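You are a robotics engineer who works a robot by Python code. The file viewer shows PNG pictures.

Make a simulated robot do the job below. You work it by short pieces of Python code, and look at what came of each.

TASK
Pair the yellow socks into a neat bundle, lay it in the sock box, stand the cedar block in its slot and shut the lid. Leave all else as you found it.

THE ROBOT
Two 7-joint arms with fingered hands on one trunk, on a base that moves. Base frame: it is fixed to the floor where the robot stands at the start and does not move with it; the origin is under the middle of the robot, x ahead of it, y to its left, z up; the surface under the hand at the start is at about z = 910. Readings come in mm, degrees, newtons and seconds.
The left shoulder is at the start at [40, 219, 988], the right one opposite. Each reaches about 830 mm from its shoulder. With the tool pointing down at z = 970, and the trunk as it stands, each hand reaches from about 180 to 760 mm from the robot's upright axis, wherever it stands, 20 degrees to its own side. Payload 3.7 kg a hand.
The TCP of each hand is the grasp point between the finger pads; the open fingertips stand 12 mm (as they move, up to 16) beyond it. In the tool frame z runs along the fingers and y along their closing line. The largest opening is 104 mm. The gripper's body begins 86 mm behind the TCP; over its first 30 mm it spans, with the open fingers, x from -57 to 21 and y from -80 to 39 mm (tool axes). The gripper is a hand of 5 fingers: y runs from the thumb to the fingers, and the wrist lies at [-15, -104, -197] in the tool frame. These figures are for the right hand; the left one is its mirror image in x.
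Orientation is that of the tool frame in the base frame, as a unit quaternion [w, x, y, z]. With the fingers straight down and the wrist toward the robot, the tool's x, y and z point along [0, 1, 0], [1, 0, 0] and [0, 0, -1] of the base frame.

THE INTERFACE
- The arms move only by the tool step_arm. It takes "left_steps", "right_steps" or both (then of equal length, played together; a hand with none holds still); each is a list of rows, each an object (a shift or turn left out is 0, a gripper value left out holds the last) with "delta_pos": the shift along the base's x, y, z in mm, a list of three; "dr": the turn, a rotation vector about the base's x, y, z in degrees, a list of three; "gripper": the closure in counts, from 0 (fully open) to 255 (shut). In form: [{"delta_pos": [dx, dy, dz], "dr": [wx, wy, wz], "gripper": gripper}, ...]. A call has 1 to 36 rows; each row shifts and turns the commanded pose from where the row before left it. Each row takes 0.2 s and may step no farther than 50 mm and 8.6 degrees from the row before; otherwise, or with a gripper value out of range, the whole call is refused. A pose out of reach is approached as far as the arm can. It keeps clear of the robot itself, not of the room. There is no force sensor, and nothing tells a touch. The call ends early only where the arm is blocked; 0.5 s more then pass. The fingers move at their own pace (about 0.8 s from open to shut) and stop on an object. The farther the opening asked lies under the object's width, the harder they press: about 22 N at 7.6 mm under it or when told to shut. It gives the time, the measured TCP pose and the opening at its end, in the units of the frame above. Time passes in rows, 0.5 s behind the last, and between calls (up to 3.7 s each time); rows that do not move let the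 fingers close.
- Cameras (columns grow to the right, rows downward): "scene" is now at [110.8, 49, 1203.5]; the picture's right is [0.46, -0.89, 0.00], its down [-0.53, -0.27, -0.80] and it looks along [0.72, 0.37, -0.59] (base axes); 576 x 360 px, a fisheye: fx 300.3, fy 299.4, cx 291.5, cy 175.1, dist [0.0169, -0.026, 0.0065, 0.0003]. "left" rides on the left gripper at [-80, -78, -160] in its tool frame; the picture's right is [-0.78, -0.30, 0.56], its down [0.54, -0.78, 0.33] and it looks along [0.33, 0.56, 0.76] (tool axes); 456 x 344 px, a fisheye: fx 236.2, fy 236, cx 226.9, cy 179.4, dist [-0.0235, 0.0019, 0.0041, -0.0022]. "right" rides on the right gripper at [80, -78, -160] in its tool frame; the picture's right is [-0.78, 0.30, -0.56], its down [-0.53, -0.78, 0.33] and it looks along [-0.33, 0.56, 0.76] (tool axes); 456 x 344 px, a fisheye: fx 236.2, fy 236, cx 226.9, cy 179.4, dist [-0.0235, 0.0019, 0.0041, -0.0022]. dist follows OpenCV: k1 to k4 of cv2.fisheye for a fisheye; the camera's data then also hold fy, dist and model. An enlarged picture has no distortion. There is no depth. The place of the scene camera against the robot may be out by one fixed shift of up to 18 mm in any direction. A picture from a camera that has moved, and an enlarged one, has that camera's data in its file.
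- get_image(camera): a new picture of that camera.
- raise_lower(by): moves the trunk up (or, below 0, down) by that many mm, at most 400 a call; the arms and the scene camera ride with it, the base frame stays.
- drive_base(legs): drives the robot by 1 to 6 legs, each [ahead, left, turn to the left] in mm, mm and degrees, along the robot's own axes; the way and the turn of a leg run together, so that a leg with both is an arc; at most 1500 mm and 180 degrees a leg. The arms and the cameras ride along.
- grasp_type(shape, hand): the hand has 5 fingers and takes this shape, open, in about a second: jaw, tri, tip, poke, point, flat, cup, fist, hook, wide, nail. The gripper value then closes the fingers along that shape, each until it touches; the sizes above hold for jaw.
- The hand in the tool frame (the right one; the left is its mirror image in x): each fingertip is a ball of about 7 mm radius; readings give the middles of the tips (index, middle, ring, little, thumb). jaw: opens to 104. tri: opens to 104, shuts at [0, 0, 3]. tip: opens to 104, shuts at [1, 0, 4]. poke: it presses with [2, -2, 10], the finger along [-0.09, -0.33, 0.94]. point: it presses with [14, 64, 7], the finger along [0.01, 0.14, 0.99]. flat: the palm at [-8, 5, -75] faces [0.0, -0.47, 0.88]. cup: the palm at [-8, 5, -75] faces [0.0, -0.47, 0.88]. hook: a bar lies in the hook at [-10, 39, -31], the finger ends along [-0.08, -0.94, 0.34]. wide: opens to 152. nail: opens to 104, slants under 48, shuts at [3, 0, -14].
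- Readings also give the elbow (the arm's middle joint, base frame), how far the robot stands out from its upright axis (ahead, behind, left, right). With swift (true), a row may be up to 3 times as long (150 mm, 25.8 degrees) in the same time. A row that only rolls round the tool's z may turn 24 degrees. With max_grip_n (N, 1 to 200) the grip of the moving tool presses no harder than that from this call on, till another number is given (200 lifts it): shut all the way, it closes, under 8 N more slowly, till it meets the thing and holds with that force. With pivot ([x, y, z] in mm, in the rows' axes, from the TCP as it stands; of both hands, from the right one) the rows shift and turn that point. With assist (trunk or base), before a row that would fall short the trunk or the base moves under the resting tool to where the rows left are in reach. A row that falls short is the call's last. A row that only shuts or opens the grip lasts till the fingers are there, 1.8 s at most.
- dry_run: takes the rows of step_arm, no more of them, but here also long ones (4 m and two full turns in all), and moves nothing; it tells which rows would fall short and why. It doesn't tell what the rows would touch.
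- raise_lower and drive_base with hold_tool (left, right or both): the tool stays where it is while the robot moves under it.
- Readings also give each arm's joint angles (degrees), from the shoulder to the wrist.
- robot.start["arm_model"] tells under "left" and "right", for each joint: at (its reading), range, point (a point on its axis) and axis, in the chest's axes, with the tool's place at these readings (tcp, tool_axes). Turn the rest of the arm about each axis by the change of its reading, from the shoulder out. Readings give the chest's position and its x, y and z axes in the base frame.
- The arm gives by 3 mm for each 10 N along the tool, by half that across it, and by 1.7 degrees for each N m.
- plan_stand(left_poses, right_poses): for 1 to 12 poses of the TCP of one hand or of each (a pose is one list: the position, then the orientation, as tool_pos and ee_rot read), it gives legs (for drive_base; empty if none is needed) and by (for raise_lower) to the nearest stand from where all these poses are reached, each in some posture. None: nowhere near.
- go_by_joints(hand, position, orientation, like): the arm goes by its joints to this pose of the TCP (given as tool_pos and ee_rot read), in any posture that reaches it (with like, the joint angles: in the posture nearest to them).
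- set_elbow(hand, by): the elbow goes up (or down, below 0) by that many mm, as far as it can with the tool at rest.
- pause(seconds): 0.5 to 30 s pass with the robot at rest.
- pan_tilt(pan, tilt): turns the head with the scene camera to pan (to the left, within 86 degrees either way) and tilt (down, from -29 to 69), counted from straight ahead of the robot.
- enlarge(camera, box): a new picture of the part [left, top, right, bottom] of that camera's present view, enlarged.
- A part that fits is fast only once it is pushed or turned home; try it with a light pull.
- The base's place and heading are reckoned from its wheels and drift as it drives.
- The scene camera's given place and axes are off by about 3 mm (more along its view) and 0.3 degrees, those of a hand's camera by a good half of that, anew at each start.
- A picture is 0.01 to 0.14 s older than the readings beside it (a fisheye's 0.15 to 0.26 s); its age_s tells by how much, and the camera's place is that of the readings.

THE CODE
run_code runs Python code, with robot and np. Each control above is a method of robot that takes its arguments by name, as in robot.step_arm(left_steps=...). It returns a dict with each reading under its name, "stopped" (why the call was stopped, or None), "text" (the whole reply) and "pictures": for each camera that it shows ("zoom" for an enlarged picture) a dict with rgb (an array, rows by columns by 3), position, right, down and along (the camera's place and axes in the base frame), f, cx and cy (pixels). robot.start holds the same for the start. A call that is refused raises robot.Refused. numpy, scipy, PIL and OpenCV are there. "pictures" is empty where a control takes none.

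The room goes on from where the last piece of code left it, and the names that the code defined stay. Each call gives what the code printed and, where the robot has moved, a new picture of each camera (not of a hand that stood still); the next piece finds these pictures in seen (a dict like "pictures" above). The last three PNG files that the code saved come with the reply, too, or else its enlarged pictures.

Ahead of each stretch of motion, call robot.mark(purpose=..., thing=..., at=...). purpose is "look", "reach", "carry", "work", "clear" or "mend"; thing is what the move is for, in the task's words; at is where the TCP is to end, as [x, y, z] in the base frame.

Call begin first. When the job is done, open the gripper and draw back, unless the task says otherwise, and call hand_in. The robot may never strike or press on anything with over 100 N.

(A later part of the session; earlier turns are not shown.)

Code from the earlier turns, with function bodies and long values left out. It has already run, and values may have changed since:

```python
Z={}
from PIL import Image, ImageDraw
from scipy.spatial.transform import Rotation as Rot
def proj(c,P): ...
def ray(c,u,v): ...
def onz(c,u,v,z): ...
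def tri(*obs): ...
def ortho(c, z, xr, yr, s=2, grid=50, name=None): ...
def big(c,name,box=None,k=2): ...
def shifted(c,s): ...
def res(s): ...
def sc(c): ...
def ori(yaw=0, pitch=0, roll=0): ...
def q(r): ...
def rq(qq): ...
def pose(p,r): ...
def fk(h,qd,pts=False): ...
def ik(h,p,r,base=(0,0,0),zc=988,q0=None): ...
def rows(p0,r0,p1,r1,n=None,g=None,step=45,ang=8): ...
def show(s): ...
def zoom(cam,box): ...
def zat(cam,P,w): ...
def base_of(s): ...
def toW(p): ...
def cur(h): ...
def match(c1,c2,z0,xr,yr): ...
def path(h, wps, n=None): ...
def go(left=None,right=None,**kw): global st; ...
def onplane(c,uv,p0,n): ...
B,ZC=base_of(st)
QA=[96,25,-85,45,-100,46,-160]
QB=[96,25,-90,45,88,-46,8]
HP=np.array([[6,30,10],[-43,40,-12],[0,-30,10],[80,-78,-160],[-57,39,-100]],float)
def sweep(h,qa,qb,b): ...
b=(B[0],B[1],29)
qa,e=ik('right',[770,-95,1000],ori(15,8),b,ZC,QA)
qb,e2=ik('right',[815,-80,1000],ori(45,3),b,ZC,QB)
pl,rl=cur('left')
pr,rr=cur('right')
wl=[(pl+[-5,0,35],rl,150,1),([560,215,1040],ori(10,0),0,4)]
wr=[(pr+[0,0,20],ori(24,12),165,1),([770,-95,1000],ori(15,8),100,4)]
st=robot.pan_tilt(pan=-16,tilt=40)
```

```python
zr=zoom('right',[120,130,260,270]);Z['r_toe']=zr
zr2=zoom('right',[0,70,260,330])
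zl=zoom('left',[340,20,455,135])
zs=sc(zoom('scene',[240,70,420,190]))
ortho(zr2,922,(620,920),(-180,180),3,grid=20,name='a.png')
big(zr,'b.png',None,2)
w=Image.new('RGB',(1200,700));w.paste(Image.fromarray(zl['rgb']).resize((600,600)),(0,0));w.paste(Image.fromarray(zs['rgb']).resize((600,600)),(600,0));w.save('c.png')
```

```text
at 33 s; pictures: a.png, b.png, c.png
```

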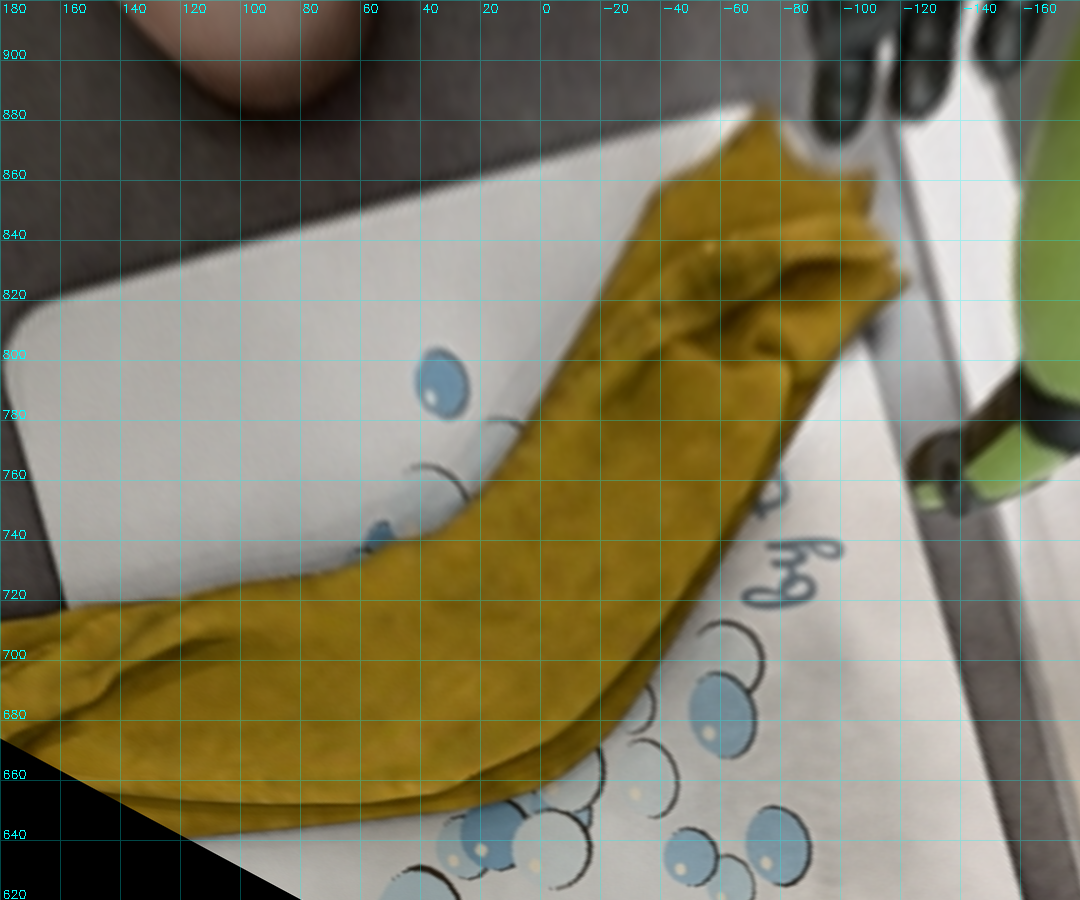

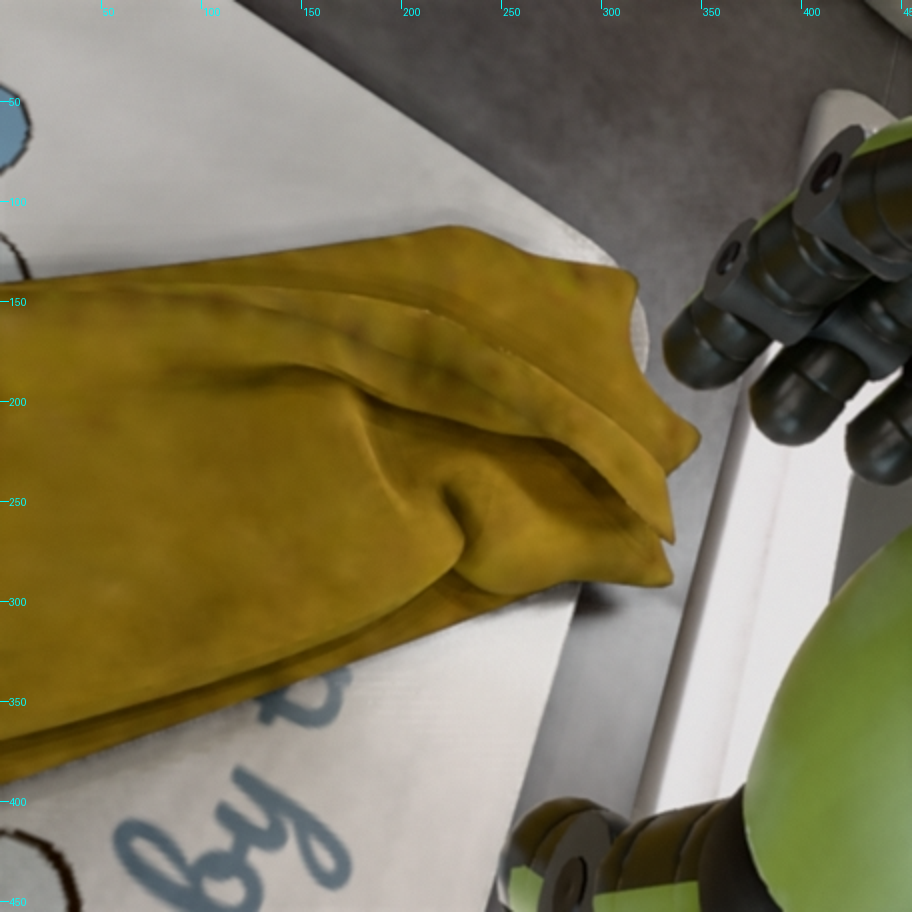

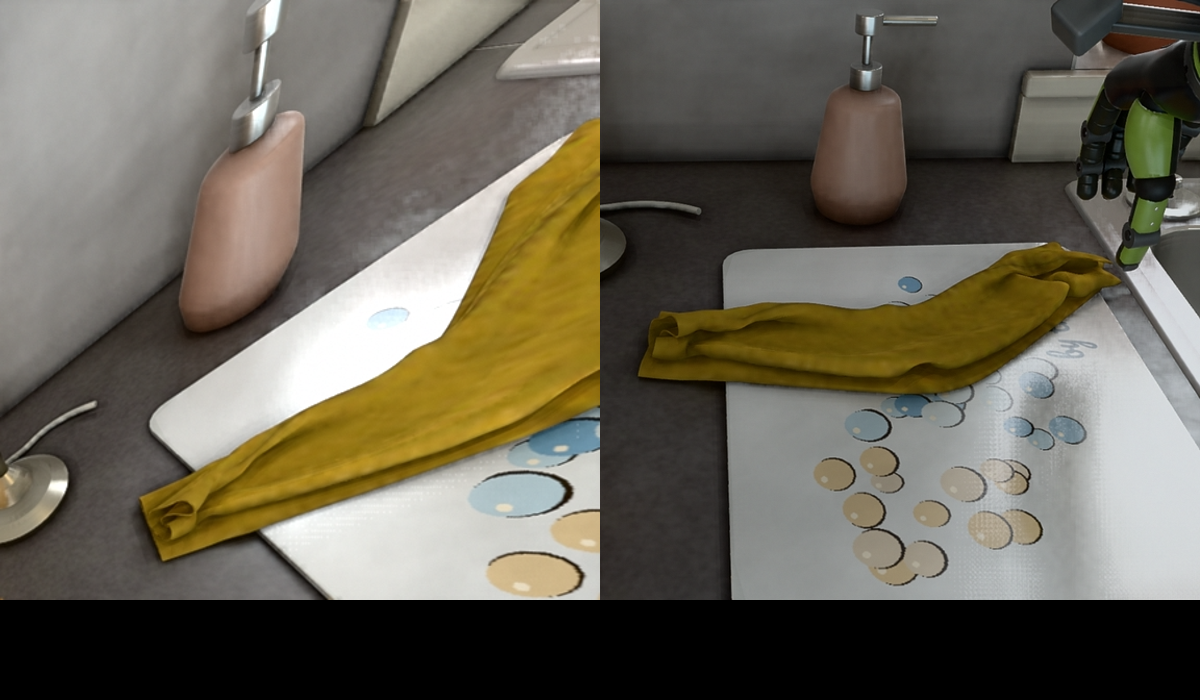

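```python
B,ZC=base_of(st)
qb,e=ik('right',[832,-75,985],ori(52,1),B,ZC,QB);print(qb,e)
robot.mark(purpose='reach',thing='toes of the yellow socks',at=[832,-75,985])
try:
    st=robot.go_by_joints(hand='right',position=[832,-75,985],orientation=q(ori(52,1)),like=[float(a) for a in qb]);show(st)
except robot.Refused as ex: print('refused',ex)
```

```text
[ 99.  42. -82.  33. 102. -71. -33.] 0.0
stopped None
time_s 38.2
left_tool_pos [478.6, 341.6, 1039.0]
left_ee_rot [0.002, 0.537, 0.844, 0.002]
left_grip_width 95.7
left_joint angles [105.6, 33.4, -82.1, 93.6, 72.9, -84.7, 56.4]
right_tool_pos [831.5, -76.5, 985.1]
right_ee_rot [0.001, 0.326, 0.946, 0.008]
right_grip_width 62.4
right_joint angles [97.0, 40.8, -75.2, 32.0, 96.7, -72.4, -33.5]
robot x, y, heading [45.5, -26.3, 29.2]
chest position [49.2, -25.4, 1076.2]
at 38 s; pictures: scene, right
```

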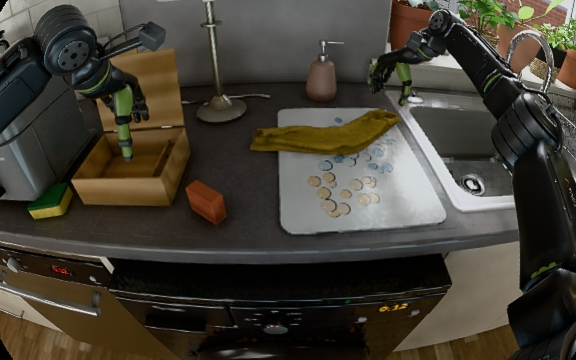

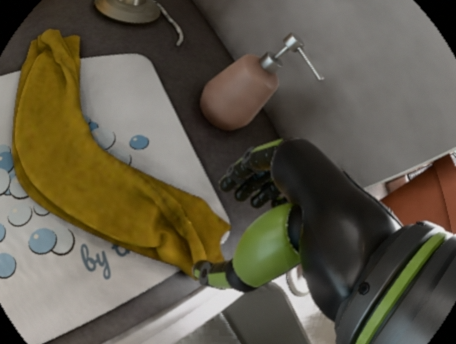

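```python
Z['r4']=zoom('right',[0,30,270,340])
ortho(Z['r4'],922,(620,920),(-180,240),2.5,grid=20,name='a.png')
wr=[([836,-71,950],ori(52,0),130,2),([836,-71,935],ori(52,0),130,1),([836,-71,928.5],ori(52,0),130,1)]
d=robot.dry_run(right_steps=path('right',wr));print(d['text'])
if 'every row' in d['text']:
    robot.mark(purpose='reach',thing='toes of the yellow socks',at=[836,-71,929])
    go(right=wr);print(st['right_fingertips'])
    zr=zat('right',st['right_tool_pos'],75)
    Image.fromarray(zr['rgb']).resize((800,800),Image.BICUBIC).save('b.png')
```

```text
every row is in reach
right fingertips at the last pose, as now bent (base frame): [[855.0, -36.0, 924.0], [868.0, -46.0, 924.0], [882.0, -56.0, 928.0], [895.0, -63.0, 941.0], [812.0, -101.0, 925.0]]
stopped None t 41.8
right [837.3, -69.3, 929.7] yaw,-pitch,roll [51.9 -0.3 -0. ] w 50.7 [90.7, 40.2, -73.6, 32.0, 96.4, -67.8, -34.9]
[[6.4, 32.0, 4.5], [-11.1, 33.1, 3.1], [-27.6, 33.0, 0.4], [-42.0, 36.2, -12.1], [-0.2, -32.5, 2.9]]
at 42 s; pictures: scene, right, a.png, b.png
```

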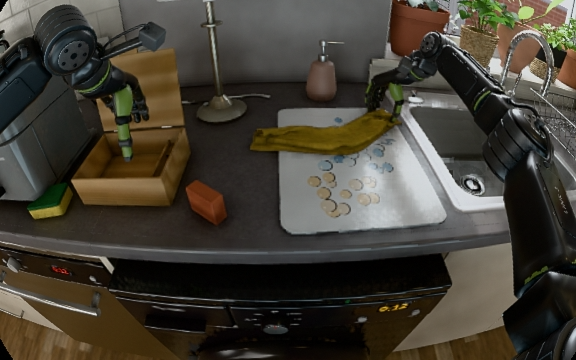

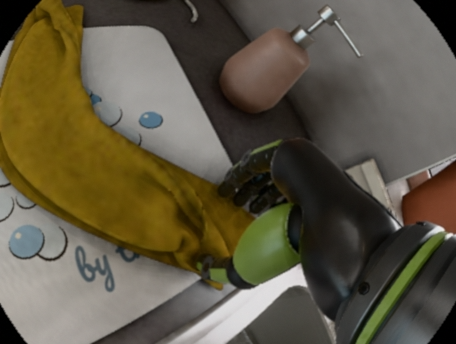

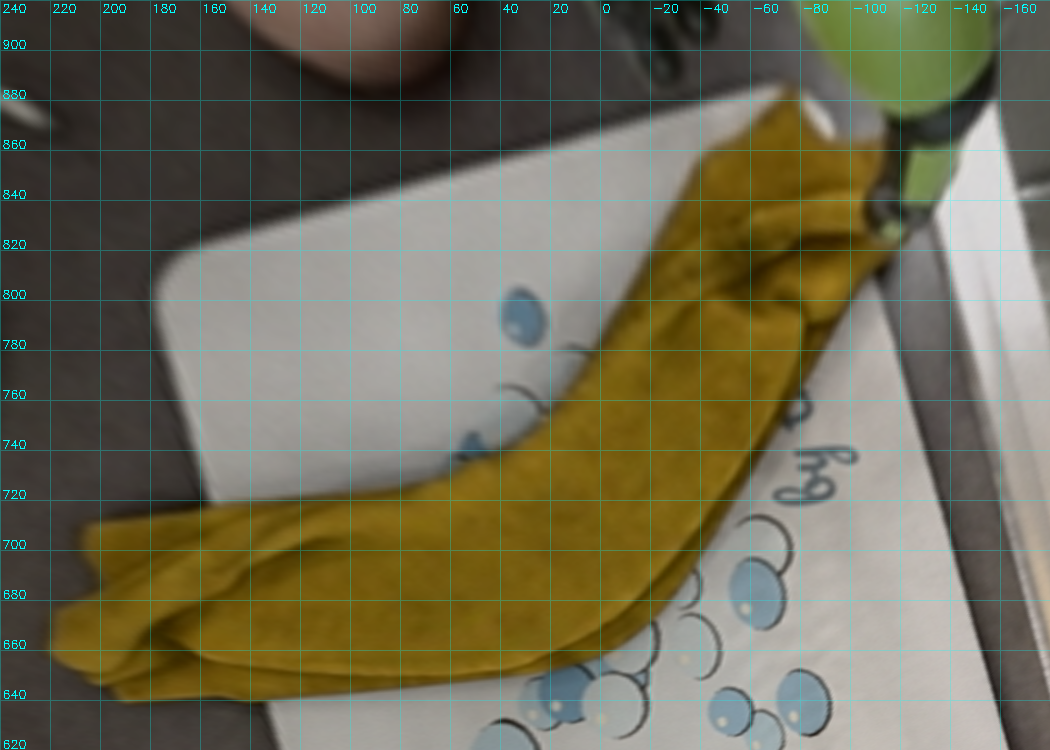

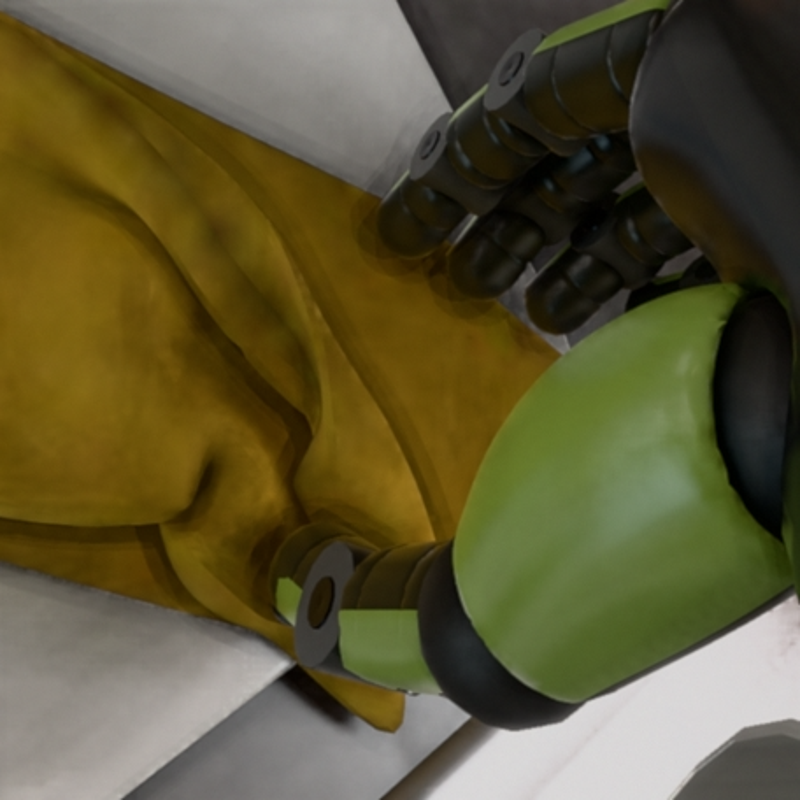

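```python
robot.mark(purpose='reach',thing='toes of the yellow socks (pinch)',at=[836,-71,929])
st=robot.step_arm(right_steps=[{'delta_pos':[-1,-1,-1]},{'gripper':255},{}])
show(st);print(st['right_fingertips'])
zr=zat('right',st['right_tool_pos'],75)
```

```text
stopped None
time_s 44.5
left_tool_pos [478.4, 341.8, 1039.0]
left_ee_rot [0.002, 0.537, 0.844, 0.002]
left_grip_width 95.7
left_joint angles [105.6, 33.4, -82.1, 93.6, 72.9, -84.7, 56.4]
right_tool_pos [836.1, -71.0, 928.6]
right_ee_rot [0.0, 0.326, 0.945, 0.002]
right_grip_width 1.3
right_joint angles [90.5, 40.7, -73.6, 32.7, 96.3, -67.8, -34.6]
robot x, y, heading [45.5, -26.3, 29.2]
chest position [48.8, -25.4, 1076.2]
[[6.4, -2.0, 2.6], [-10.8, -0.3, 2.5], [-28.9, -0.1, 0.5], [-42.7, 1.8, -12.7], [0.8, -17.3, 2.1]]
at 44 s; pictures: scene, right, 101_zoom.png
```

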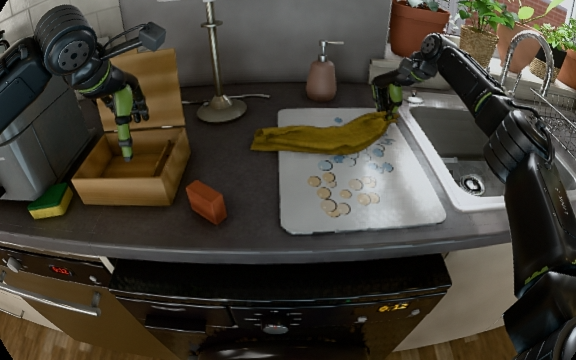

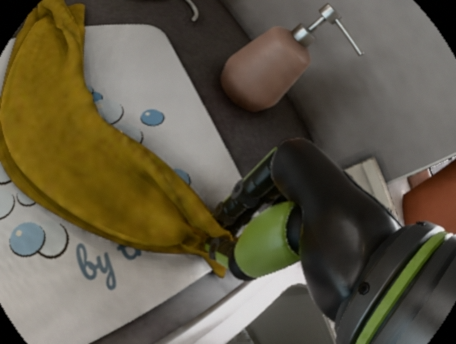

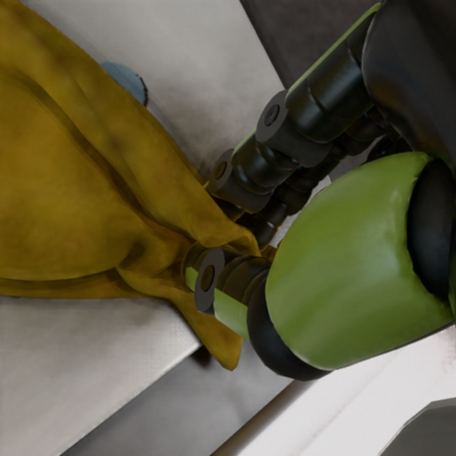

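```python
C=np.array([746.5,52.6,929]);e=np.array([0.537,-0.843,0])
def fw(d,z,yaw,pit=0,roll=0,k=1):
    return (C+e*d+[0,0,z]+9*np.array([np.cos(np.radians(yaw)),np.sin(np.radians(yaw)),0]),ori(yaw,pit,roll),255,k)
wr=[fw(152,16,51),fw(140,46,48,1),fw(108,82,43,2),fw(72,108,37,2),fw(32,122,31,2),fw(-10,124,25,2),fw(-52,112,18,2),fw(-88,90,12,1)]
d=robot.dry_run(right_steps=path('right',wr));print(d['text'])
if 'every row' in d['text']:
    robot.mark(purpose='work',thing='yellow socks (fold feet onto legs)',at=[float(a) for a in wr[-1][0].round()])
    go(right=wr)
    zs=sc(zoom('scene',[230,50,400,190]));zl=zoom('left',[320,0,455,150])
```

```text
every row is in reach
right fingertips at the last pose, as now bent (base frame): [[705.0, 135.0, 1015.0], [708.0, 117.0, 1015.0], [713.0, 102.0, 1018.0], [718.0, 88.0, 1030.0], [693.0, 126.0, 1015.0]]
stopped None t 49.4
right [707.5, 128.9, 1017.2] yaw,-pitch,roll [12.2 -0.5 -0.3] w 0.0 [105.5, 27.4, -90.3, 69.1, 68.1, -81.5, 58.6]
at 49 s; pictures: scene, right, 105_zoom.png, 106_zoom.png
```

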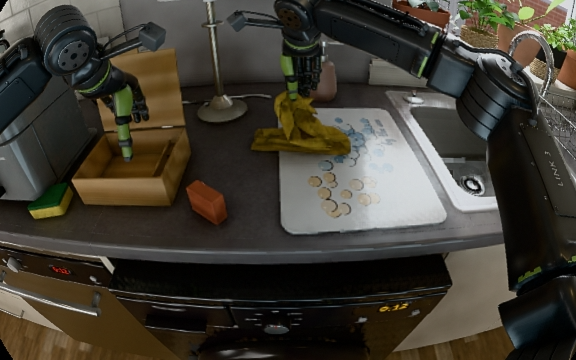

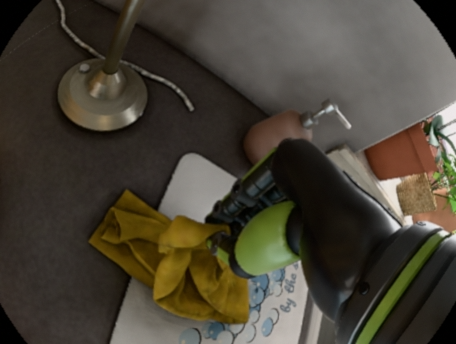

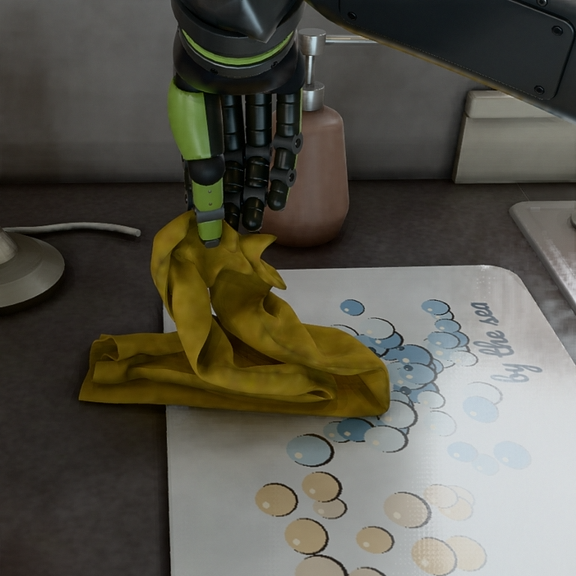

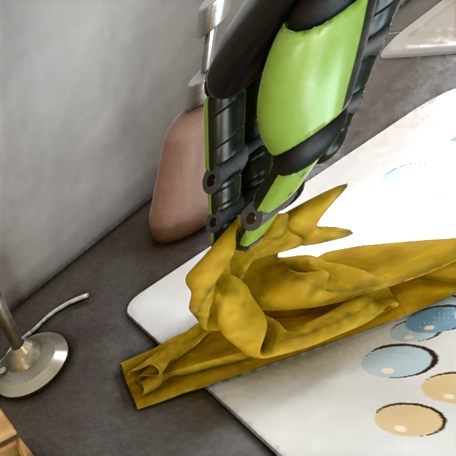

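```python
zs=sc(zoom('scene',[260,80,360,170]));zr=zoom('right',[80,180,270,340]);zl=zoom('left',[345,20,450,125])
Image.fromarray(zs['rgb']).resize((900,900),Image.BICUBIC).save('a.png')
Image.fromarray(zr['rgb']).resize((900,900),Image.BICUBIC).save('b.png')
ortho(zr,926,(600,780),(-60,240),3.5,grid=20,name='c.png')
```

```text
at 52 s; pictures: a.png, b.png, c.png
```

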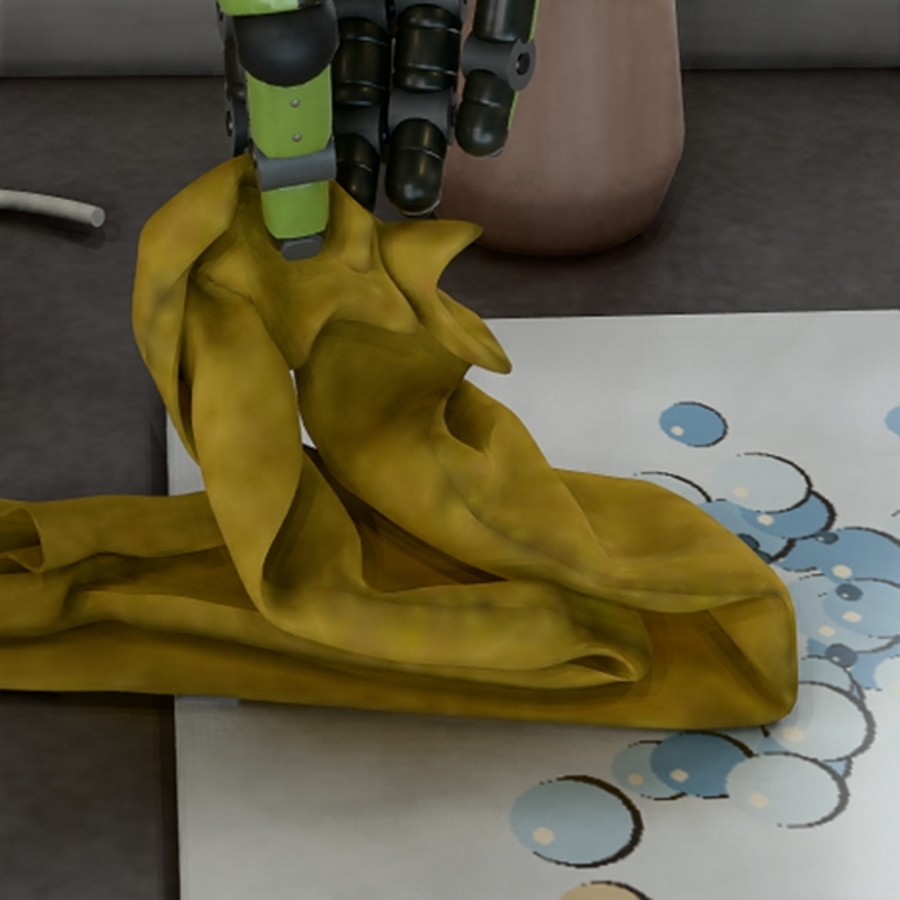

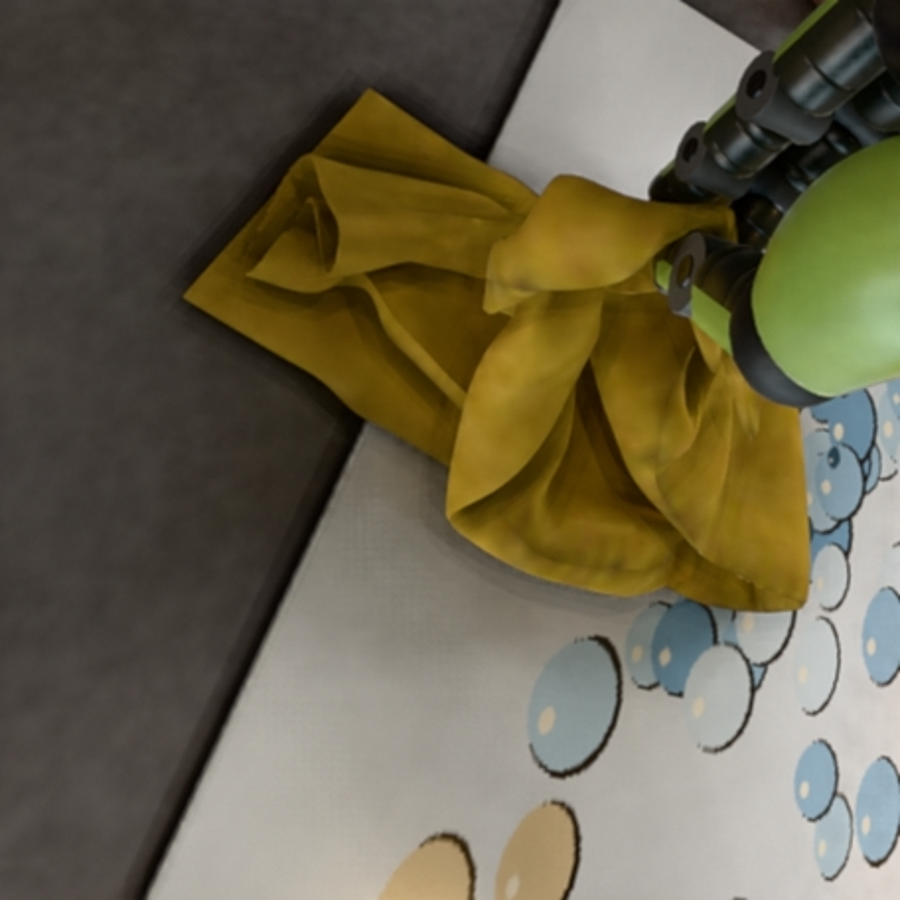

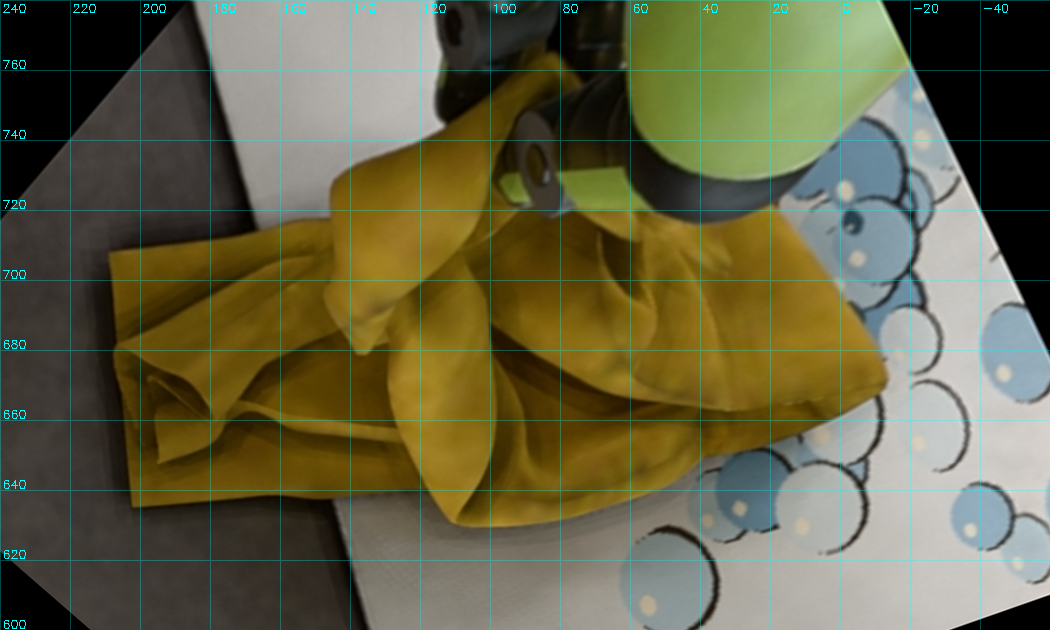

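```python
wr=[([696,158,1002],ori(9,0,-4),255,1),([686,182,982],ori(7,0,-8),255,1),([680,192,962],ori(5,0,-10),255,1),([677,188,948],ori(5,0,-10),255,1)]
d=robot.dry_run(right_steps=path('right',wr));print(d['text'])
r_=wr[-2][1];print('cam',np.array(wr[-2][0])+r_.apply([80,-78,-160]))
if 'every row' in d['text']:
    robot.mark(purpose='work',thing='yellow socks (fold feet onto legs)',at=[677,188,948])
    go(right=wr)
    zs=sc(zoom('scene',[240,90,360,180]));zl=zoom('left',[340,20,455,135])
    Image.fromarray(zs['rgb']).resize((900,900),Image.BICUBIC).save('a.png');Image.fromarray(zl['rgb']).resize((900,900),Image.BICUBIC).save('b.png')
```

```text
every row is in reach
right fingertips at the last pose, as now bent (base frame): [[676.0, 195.0, 944.0], [676.0, 176.0, 948.0], [679.0, 161.0, 953.0], [682.0, 148.0, 968.0], [663.0, 186.0, 947.0]]
cam [ 593.00877171  291.36465607 1105.67738627]
stopped None t 55.3
right [677.0, 190.9, 948.5] yaw,-pitch,roll [ 5.1 -0.2 -9.9] w 0.0 [101.0, 10.3, -97.0, 57.2, 63.7, -87.0, 67.4]
at 55 s; pictures: scene, right, a.png, b.png
```

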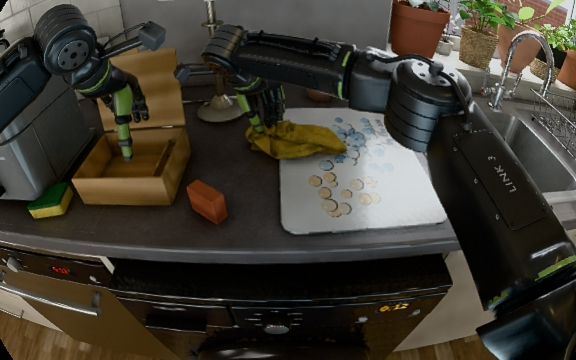

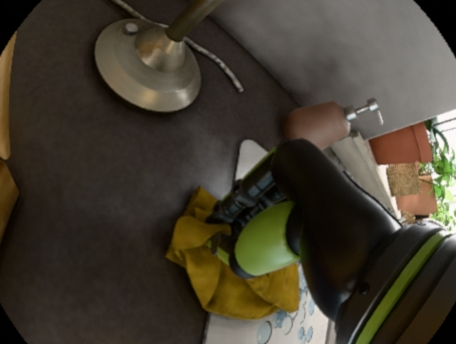

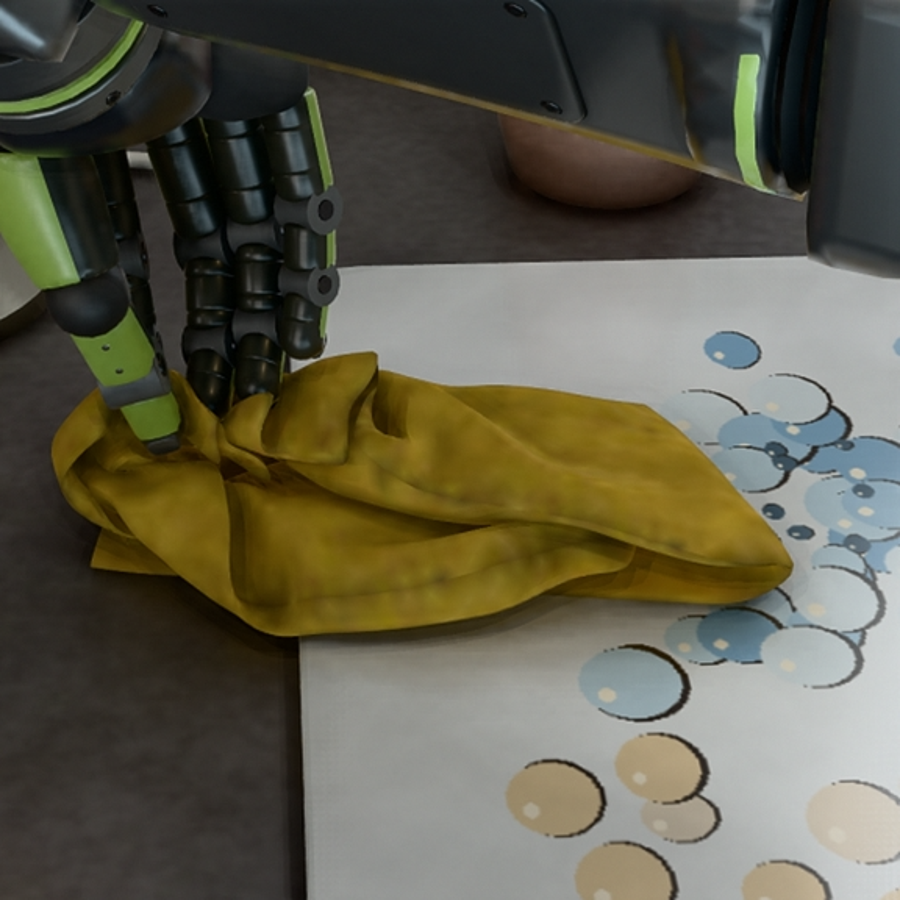

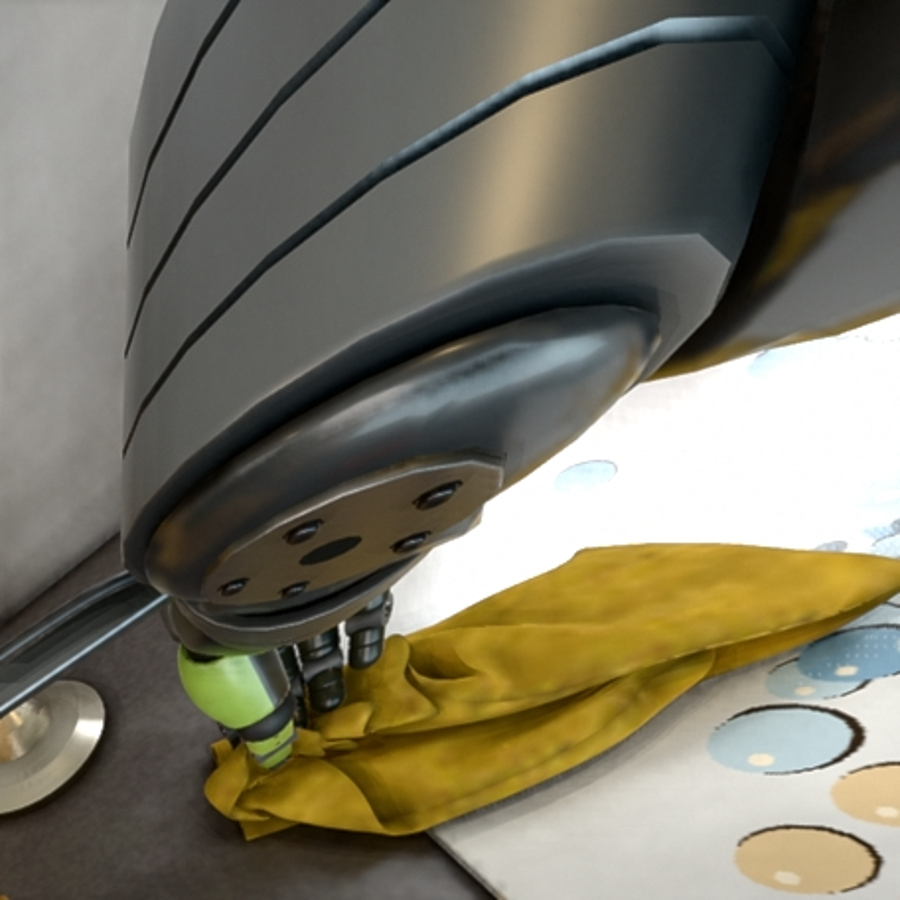

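```python
pr,rr=cur('right')
robot.mark(purpose='clear',thing='yellow socks',at=[672,150,1020])
wr=[(pr+[9,-2,0],rr,255,1),(pr+[9,-2,1],ori(5,0,-8),190,1),(pr+[9,-2,4],ori(6,0,-6),140,1),(pr+[9,-2,30],ori(10,0,-2),130,1),([680,170,1005],ori(17,0,0),130,1),([672,150,1020],ori(25,0,0),130,1)]
go(right=wr)
zs=sc(zoom('scene',[240,100,360,180]));zr=zoom('right',[80,150,280,344])
Image.fromarray(zs['rgb']).resize((900,900),Image.BICUBIC).save('a.png');Image.fromarray(zr['rgb']).resize((900,900),Image.BICUBIC).save('b.png')
ortho(zr,930,(600,780),(-60,260),3.2,grid=20,name='c.png')
```

```text
stopped None t 57.1
right [672.5, 146.8, 1021.8] yaw,-pitch,roll [24.9 -0.3 -0.1] w 50.1 [105.5, 29.4, -88.4, 75.7, 71.8, -78.5, 51.7]
at 57 s; pictures: scene, right, a.png, b.png, c.png
```

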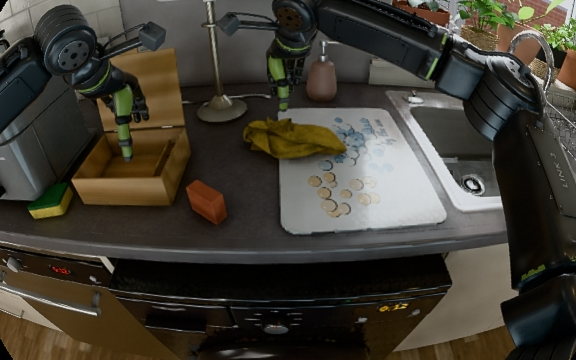

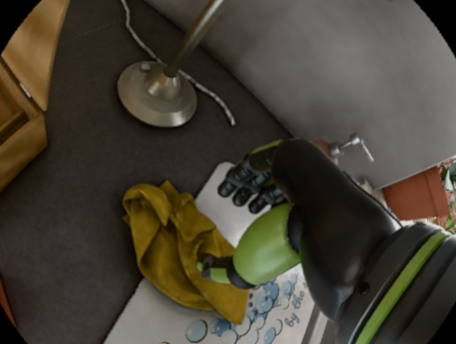

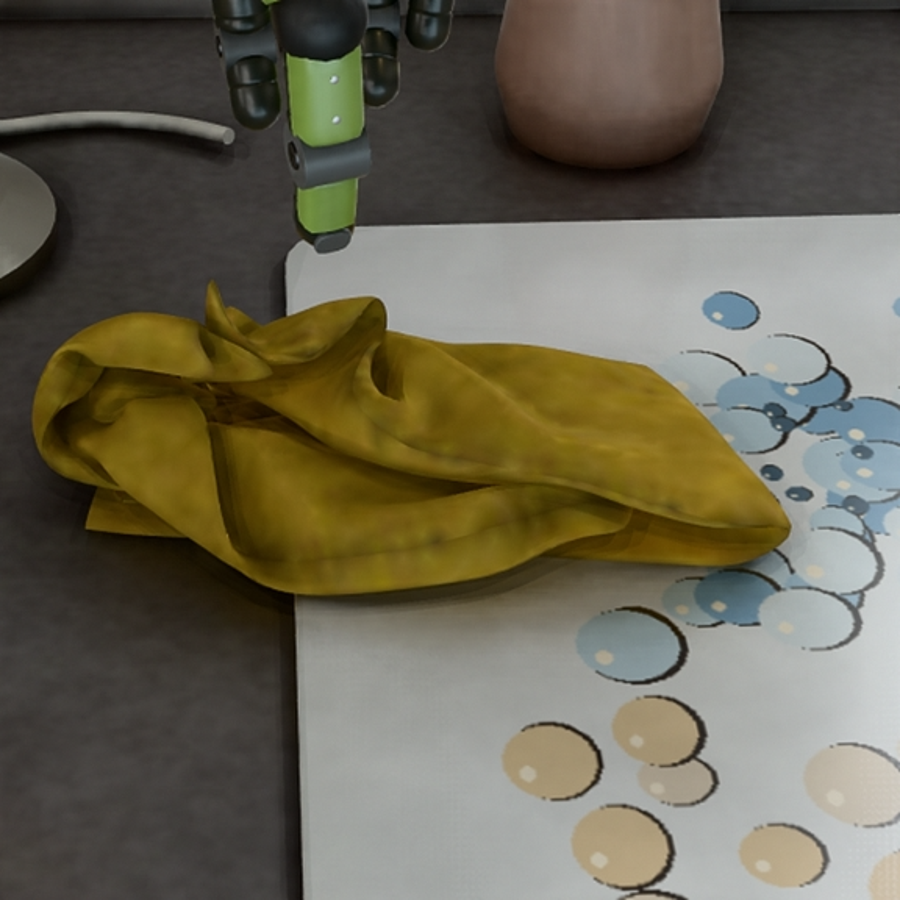

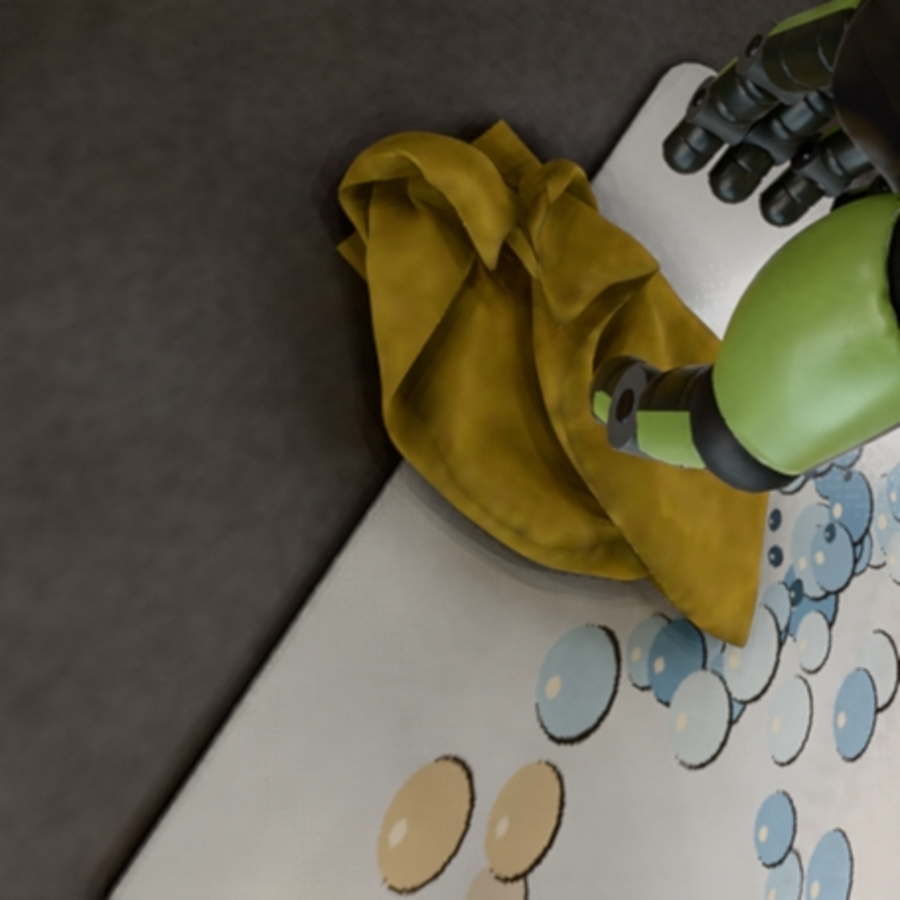

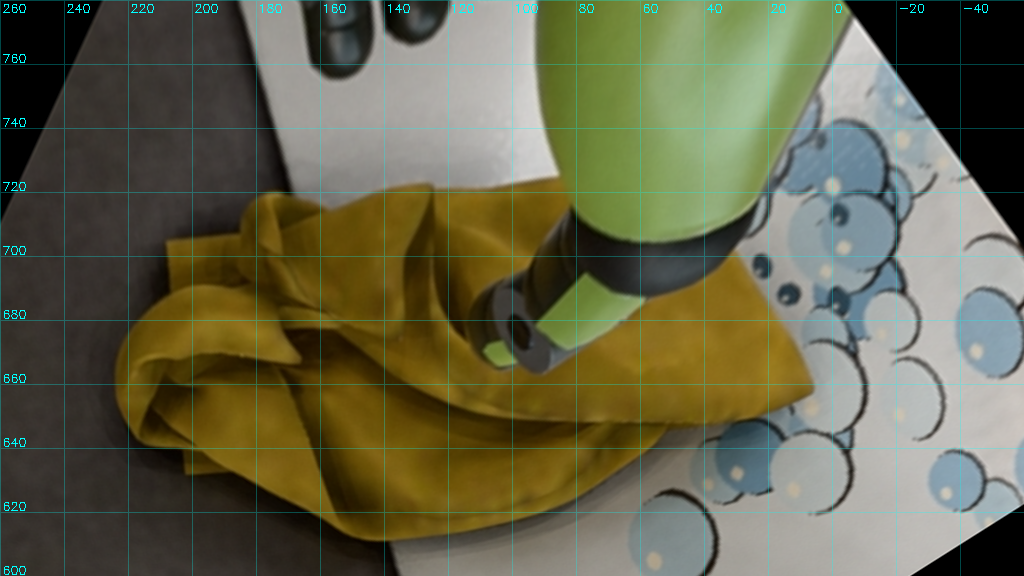

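```python
B,ZC=base_of(st)
qc=st['right_joint angles']
for p,r in [([683,42,929],ori(100,0)),([680,115,1015],ori(98,-10,-8)),([675,188,968],ori(95,0,0)),([675,188,968],ori(95,-20,-12)),([675,188,968],ori(95,-30,-18)),([675,188,968],ori(85,-30,-18)),([675,188,968],ori(85,-20,-10))]:
    qq,e_=ik('right',p,r,B,ZC,[92,30,-80,50,107,-75,-40]);print(p,qq,e_,'cam',(np.array(p)+r.apply([80,-78,-160])).round(),'wrist',(np.array(p)+r.apply([-15,-104,-197])).round())
zl=zoom('left',[340,20,455,135]);Image.fromarray(zl['rgb']).resize((900,900),Image.BICUBIC).save('b.png')
print('heel corner',tri((zs,790/900*576,532/900*576),(zr,745/900*456,643/900*456)))
print('toe tip',tri((zs,270/900*576,372/900*576),(zr,493/900*456,268/900*456)))
print('toe corner',tri((zs,382/900*576,300/900*576),(zr,659/900*456,270/900*456)))
print('bulge',tri((zs,243/900*576,555/900*576),(zr,390/900*456,415/900*456)))
print('cuff corner',tri((zs,86/900*576,529/900*576),(zr,337/900*456,247/900*456)))
```

```text
[683, 42, 929] [ 88.  43. -76.  61. 112. -78. -54.] 0.0 cam [ 618.  -49. 1089.] wrist [ 716.  -58. 1126.]
[680, 115, 1015] [102.  28. -82.  53. 103. -83. -45.] 0.0 cam [ 587.   50. 1174.] wrist [ 677.   46. 1227.]
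[675, 188, 968] [ 95.  19. -78.  40. 109. -76. -46.] 0.0 cam [ 602.  103. 1128.] wrist [ 699.   86. 1165.]
[675, 188, 968] [100.  10. -89.  38.  97. -80. -43.] 0.0 cam [ 566.  153. 1126.] wrist [ 651.  155. 1188.]
[675, 188, 968] [102.   5. -94.  35.  92. -83. -45.] 0.0 cam [ 550.  173. 1117.] wrist [ 628.  190. 1186.]
[675, 188, 968] [102.   2. -95.  30.  91. -84. -37.] 0.0 cam [ 550.  195. 1117.] wrist [ 629.  198. 1186.]
[675, 188, 968] [101.   9. -90.  35.  96. -81. -34.] 0.0 cam [ 567.  173. 1130.] wrist [ 653.  159. 1188.]
heel corner (array([657.4,   8.7, 931.1]), [2.0, 2.0])
toe tip (array([660.9, 162.9, 954.7]), [5.8, 5.8])
toe corner (array([700.6, 133.2, 962.2]), [1.3, 1.3])
bulge (array([614.8, 151.7, 928.9]), [1.3, 1.3])
cuff corner (array([635.4, 204.2, 914.7]), [1.7, 1.7])
at 59 s; pictures: b.png
```

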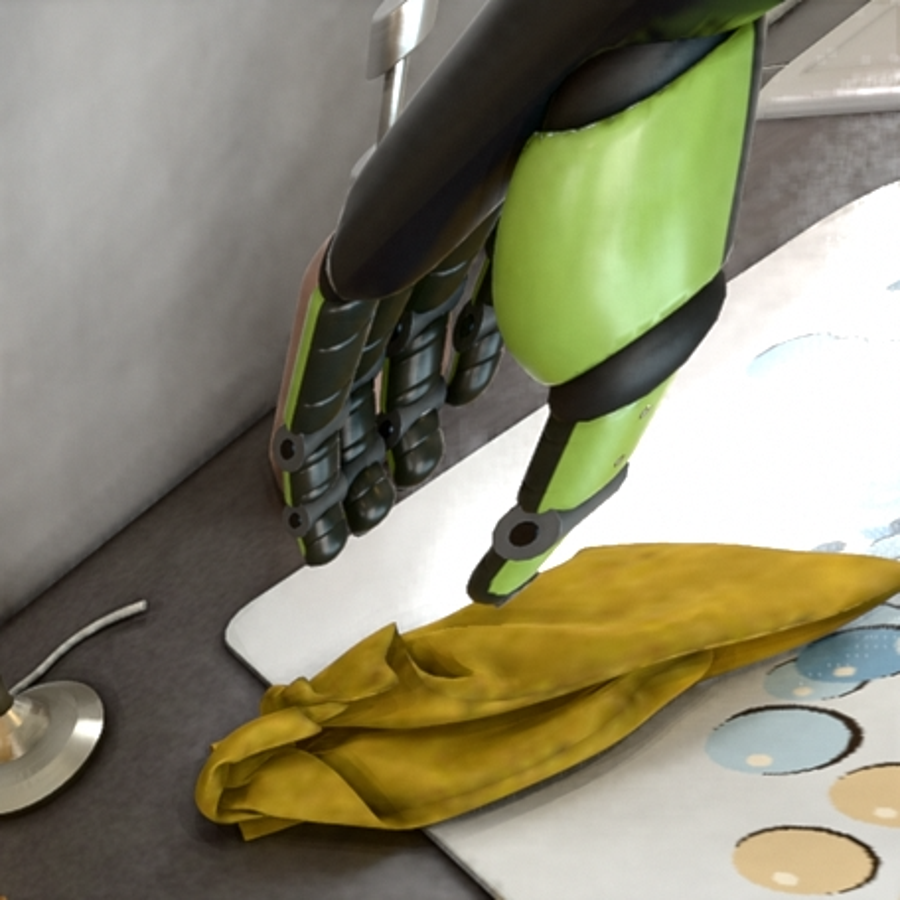

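```python
wr=[([676,90,1005],ori(65,0),135,5),([679,43,960],ori(102,1),135,5),([679,42,938],ori(102,1),135,1),([679,42,928.5],ori(102,1),135,1)]
d=robot.dry_run(right_steps=path('right',wr));print(d['text'])
if 'every row' in d['text']:
    robot.mark(purpose='reach',thing='heel fold of the yellow socks',at=[679,42,929])
    go(right=wr);print(st['right_fingertips'])
    zr=zat('right',st['right_tool_pos'],100)
    Image.fromarray(zr['rgb']).resize((800,800),Image.BICUBIC).save('b.png')
    zs=sc(zoom('scene',[250,100,370,180]));Image.fromarray(zs['rgb']).resize((800,800),Image.BICUBIC).save('a.png')
```

```text
every row is in reach
right fingertips at the last pose, as now bent (base frame): [[666.0, 74.0, 923.0], [682.0, 77.0, 923.0], [698.0, 80.0, 926.0], [712.0, 85.0, 940.0], [685.0, 10.0, 923.0]]
stopped None t 64.0
right [677.3, 41.9, 932.6] yaw,-pitch,roll [102.2  -1.6  -0.4] w 49.7 [86.3, 42.9, -72.4, 61.5, 111.9, -79.3, -55.8]
[[6.1, 32.1, 3.9], [-10.3, 30.6, 3.3], [-27.2, 31.7, 1.4], [-42.3, 33.9, -12.7], [0.3, -32.6, 2.6]]
at 64 s; pictures: scene, right, b.png, a.png
```

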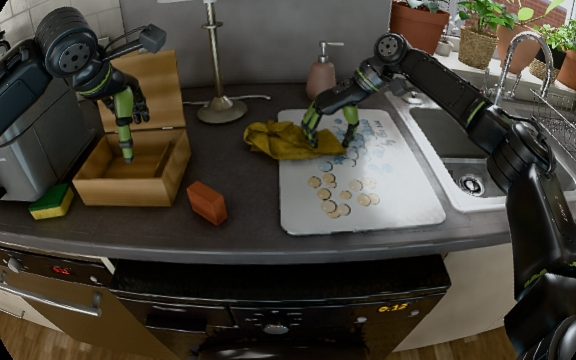

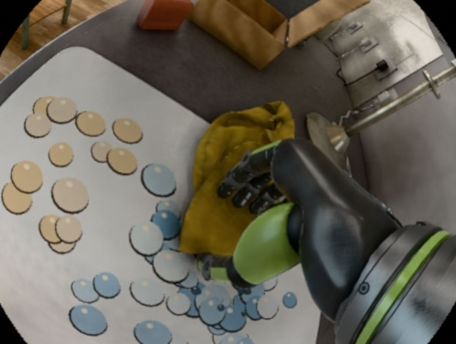

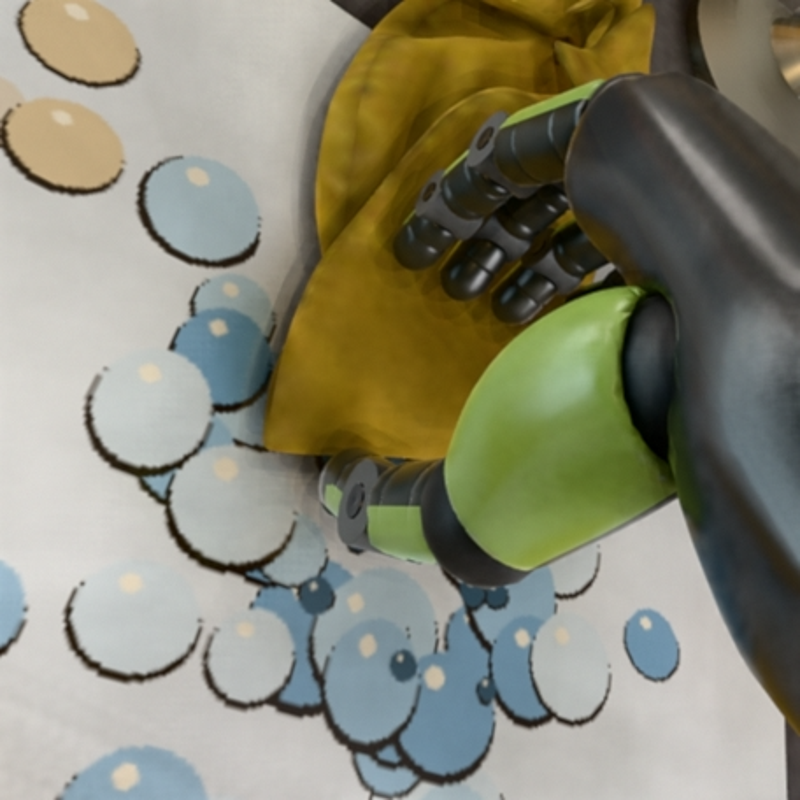

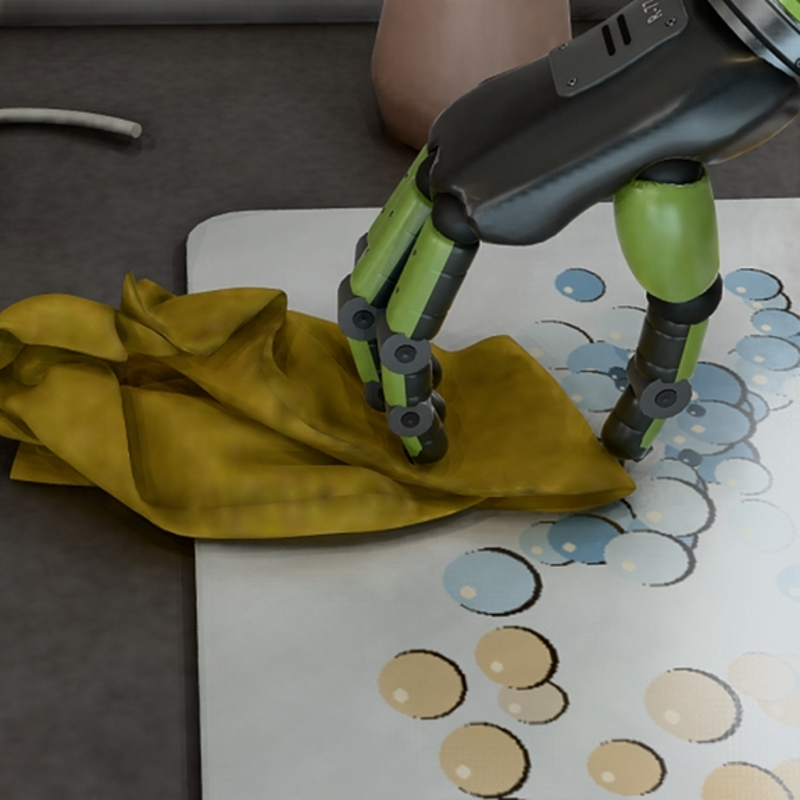

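```python
robot.mark(purpose='reach',thing='heel fold of the yellow socks (pinch)',at=[679,42,931])
rv=(ori(102,5.5)*ori(102,1).inv()).as_rotvec(degrees=True).tolist()
st=robot.step_arm(right_steps=[{'delta_pos':[0,0,2],'dr':rv},{'gripper':255},{}])
show(st);print(st['right_fingertips'])
zr=zat('right',st['right_tool_pos'],100)
Image.fromarray(zr['rgb']).resize((800,800),Image.BICUBIC).save('b.png')
zs=sc(zoom('scene',[250,100,370,180]));Image.fromarray(zs['rgb']).resize((800,800),Image.BICUBIC).save('a.png')
```

```text
stopped None
time_s 65.4
left_tool_pos [478.2, 342.8, 1038.4]
left_ee_rot [0.003, 0.536, 0.844, 0.001]
left_grip_width 95.7
left_joint angles [105.3, 33.5, -82.3, 93.8, 72.7, -84.5, 56.5]
right_tool_pos [676.0, 42.7, 930.8]
right_ee_rot [-0.004, -0.105, 0.993, 0.05]
right_grip_width 25.5
right_joint angles [84.2, 44.4, -70.2, 62.0, 114.5, -77.8, -57.6]
robot x, y, heading [45.5, -26.3, 29.2]
chest position [47.1, -25.1, 1080.0]
[[5.2, 19.9, 4.8], [-11.0, 19.8, 4.4], [-26.7, 19.7, 1.3], [-43.1, 19.8, -13.4], [-0.5, -22.9, 2.5]]
at 66 s; pictures: scene, right, b.png, a.png
```

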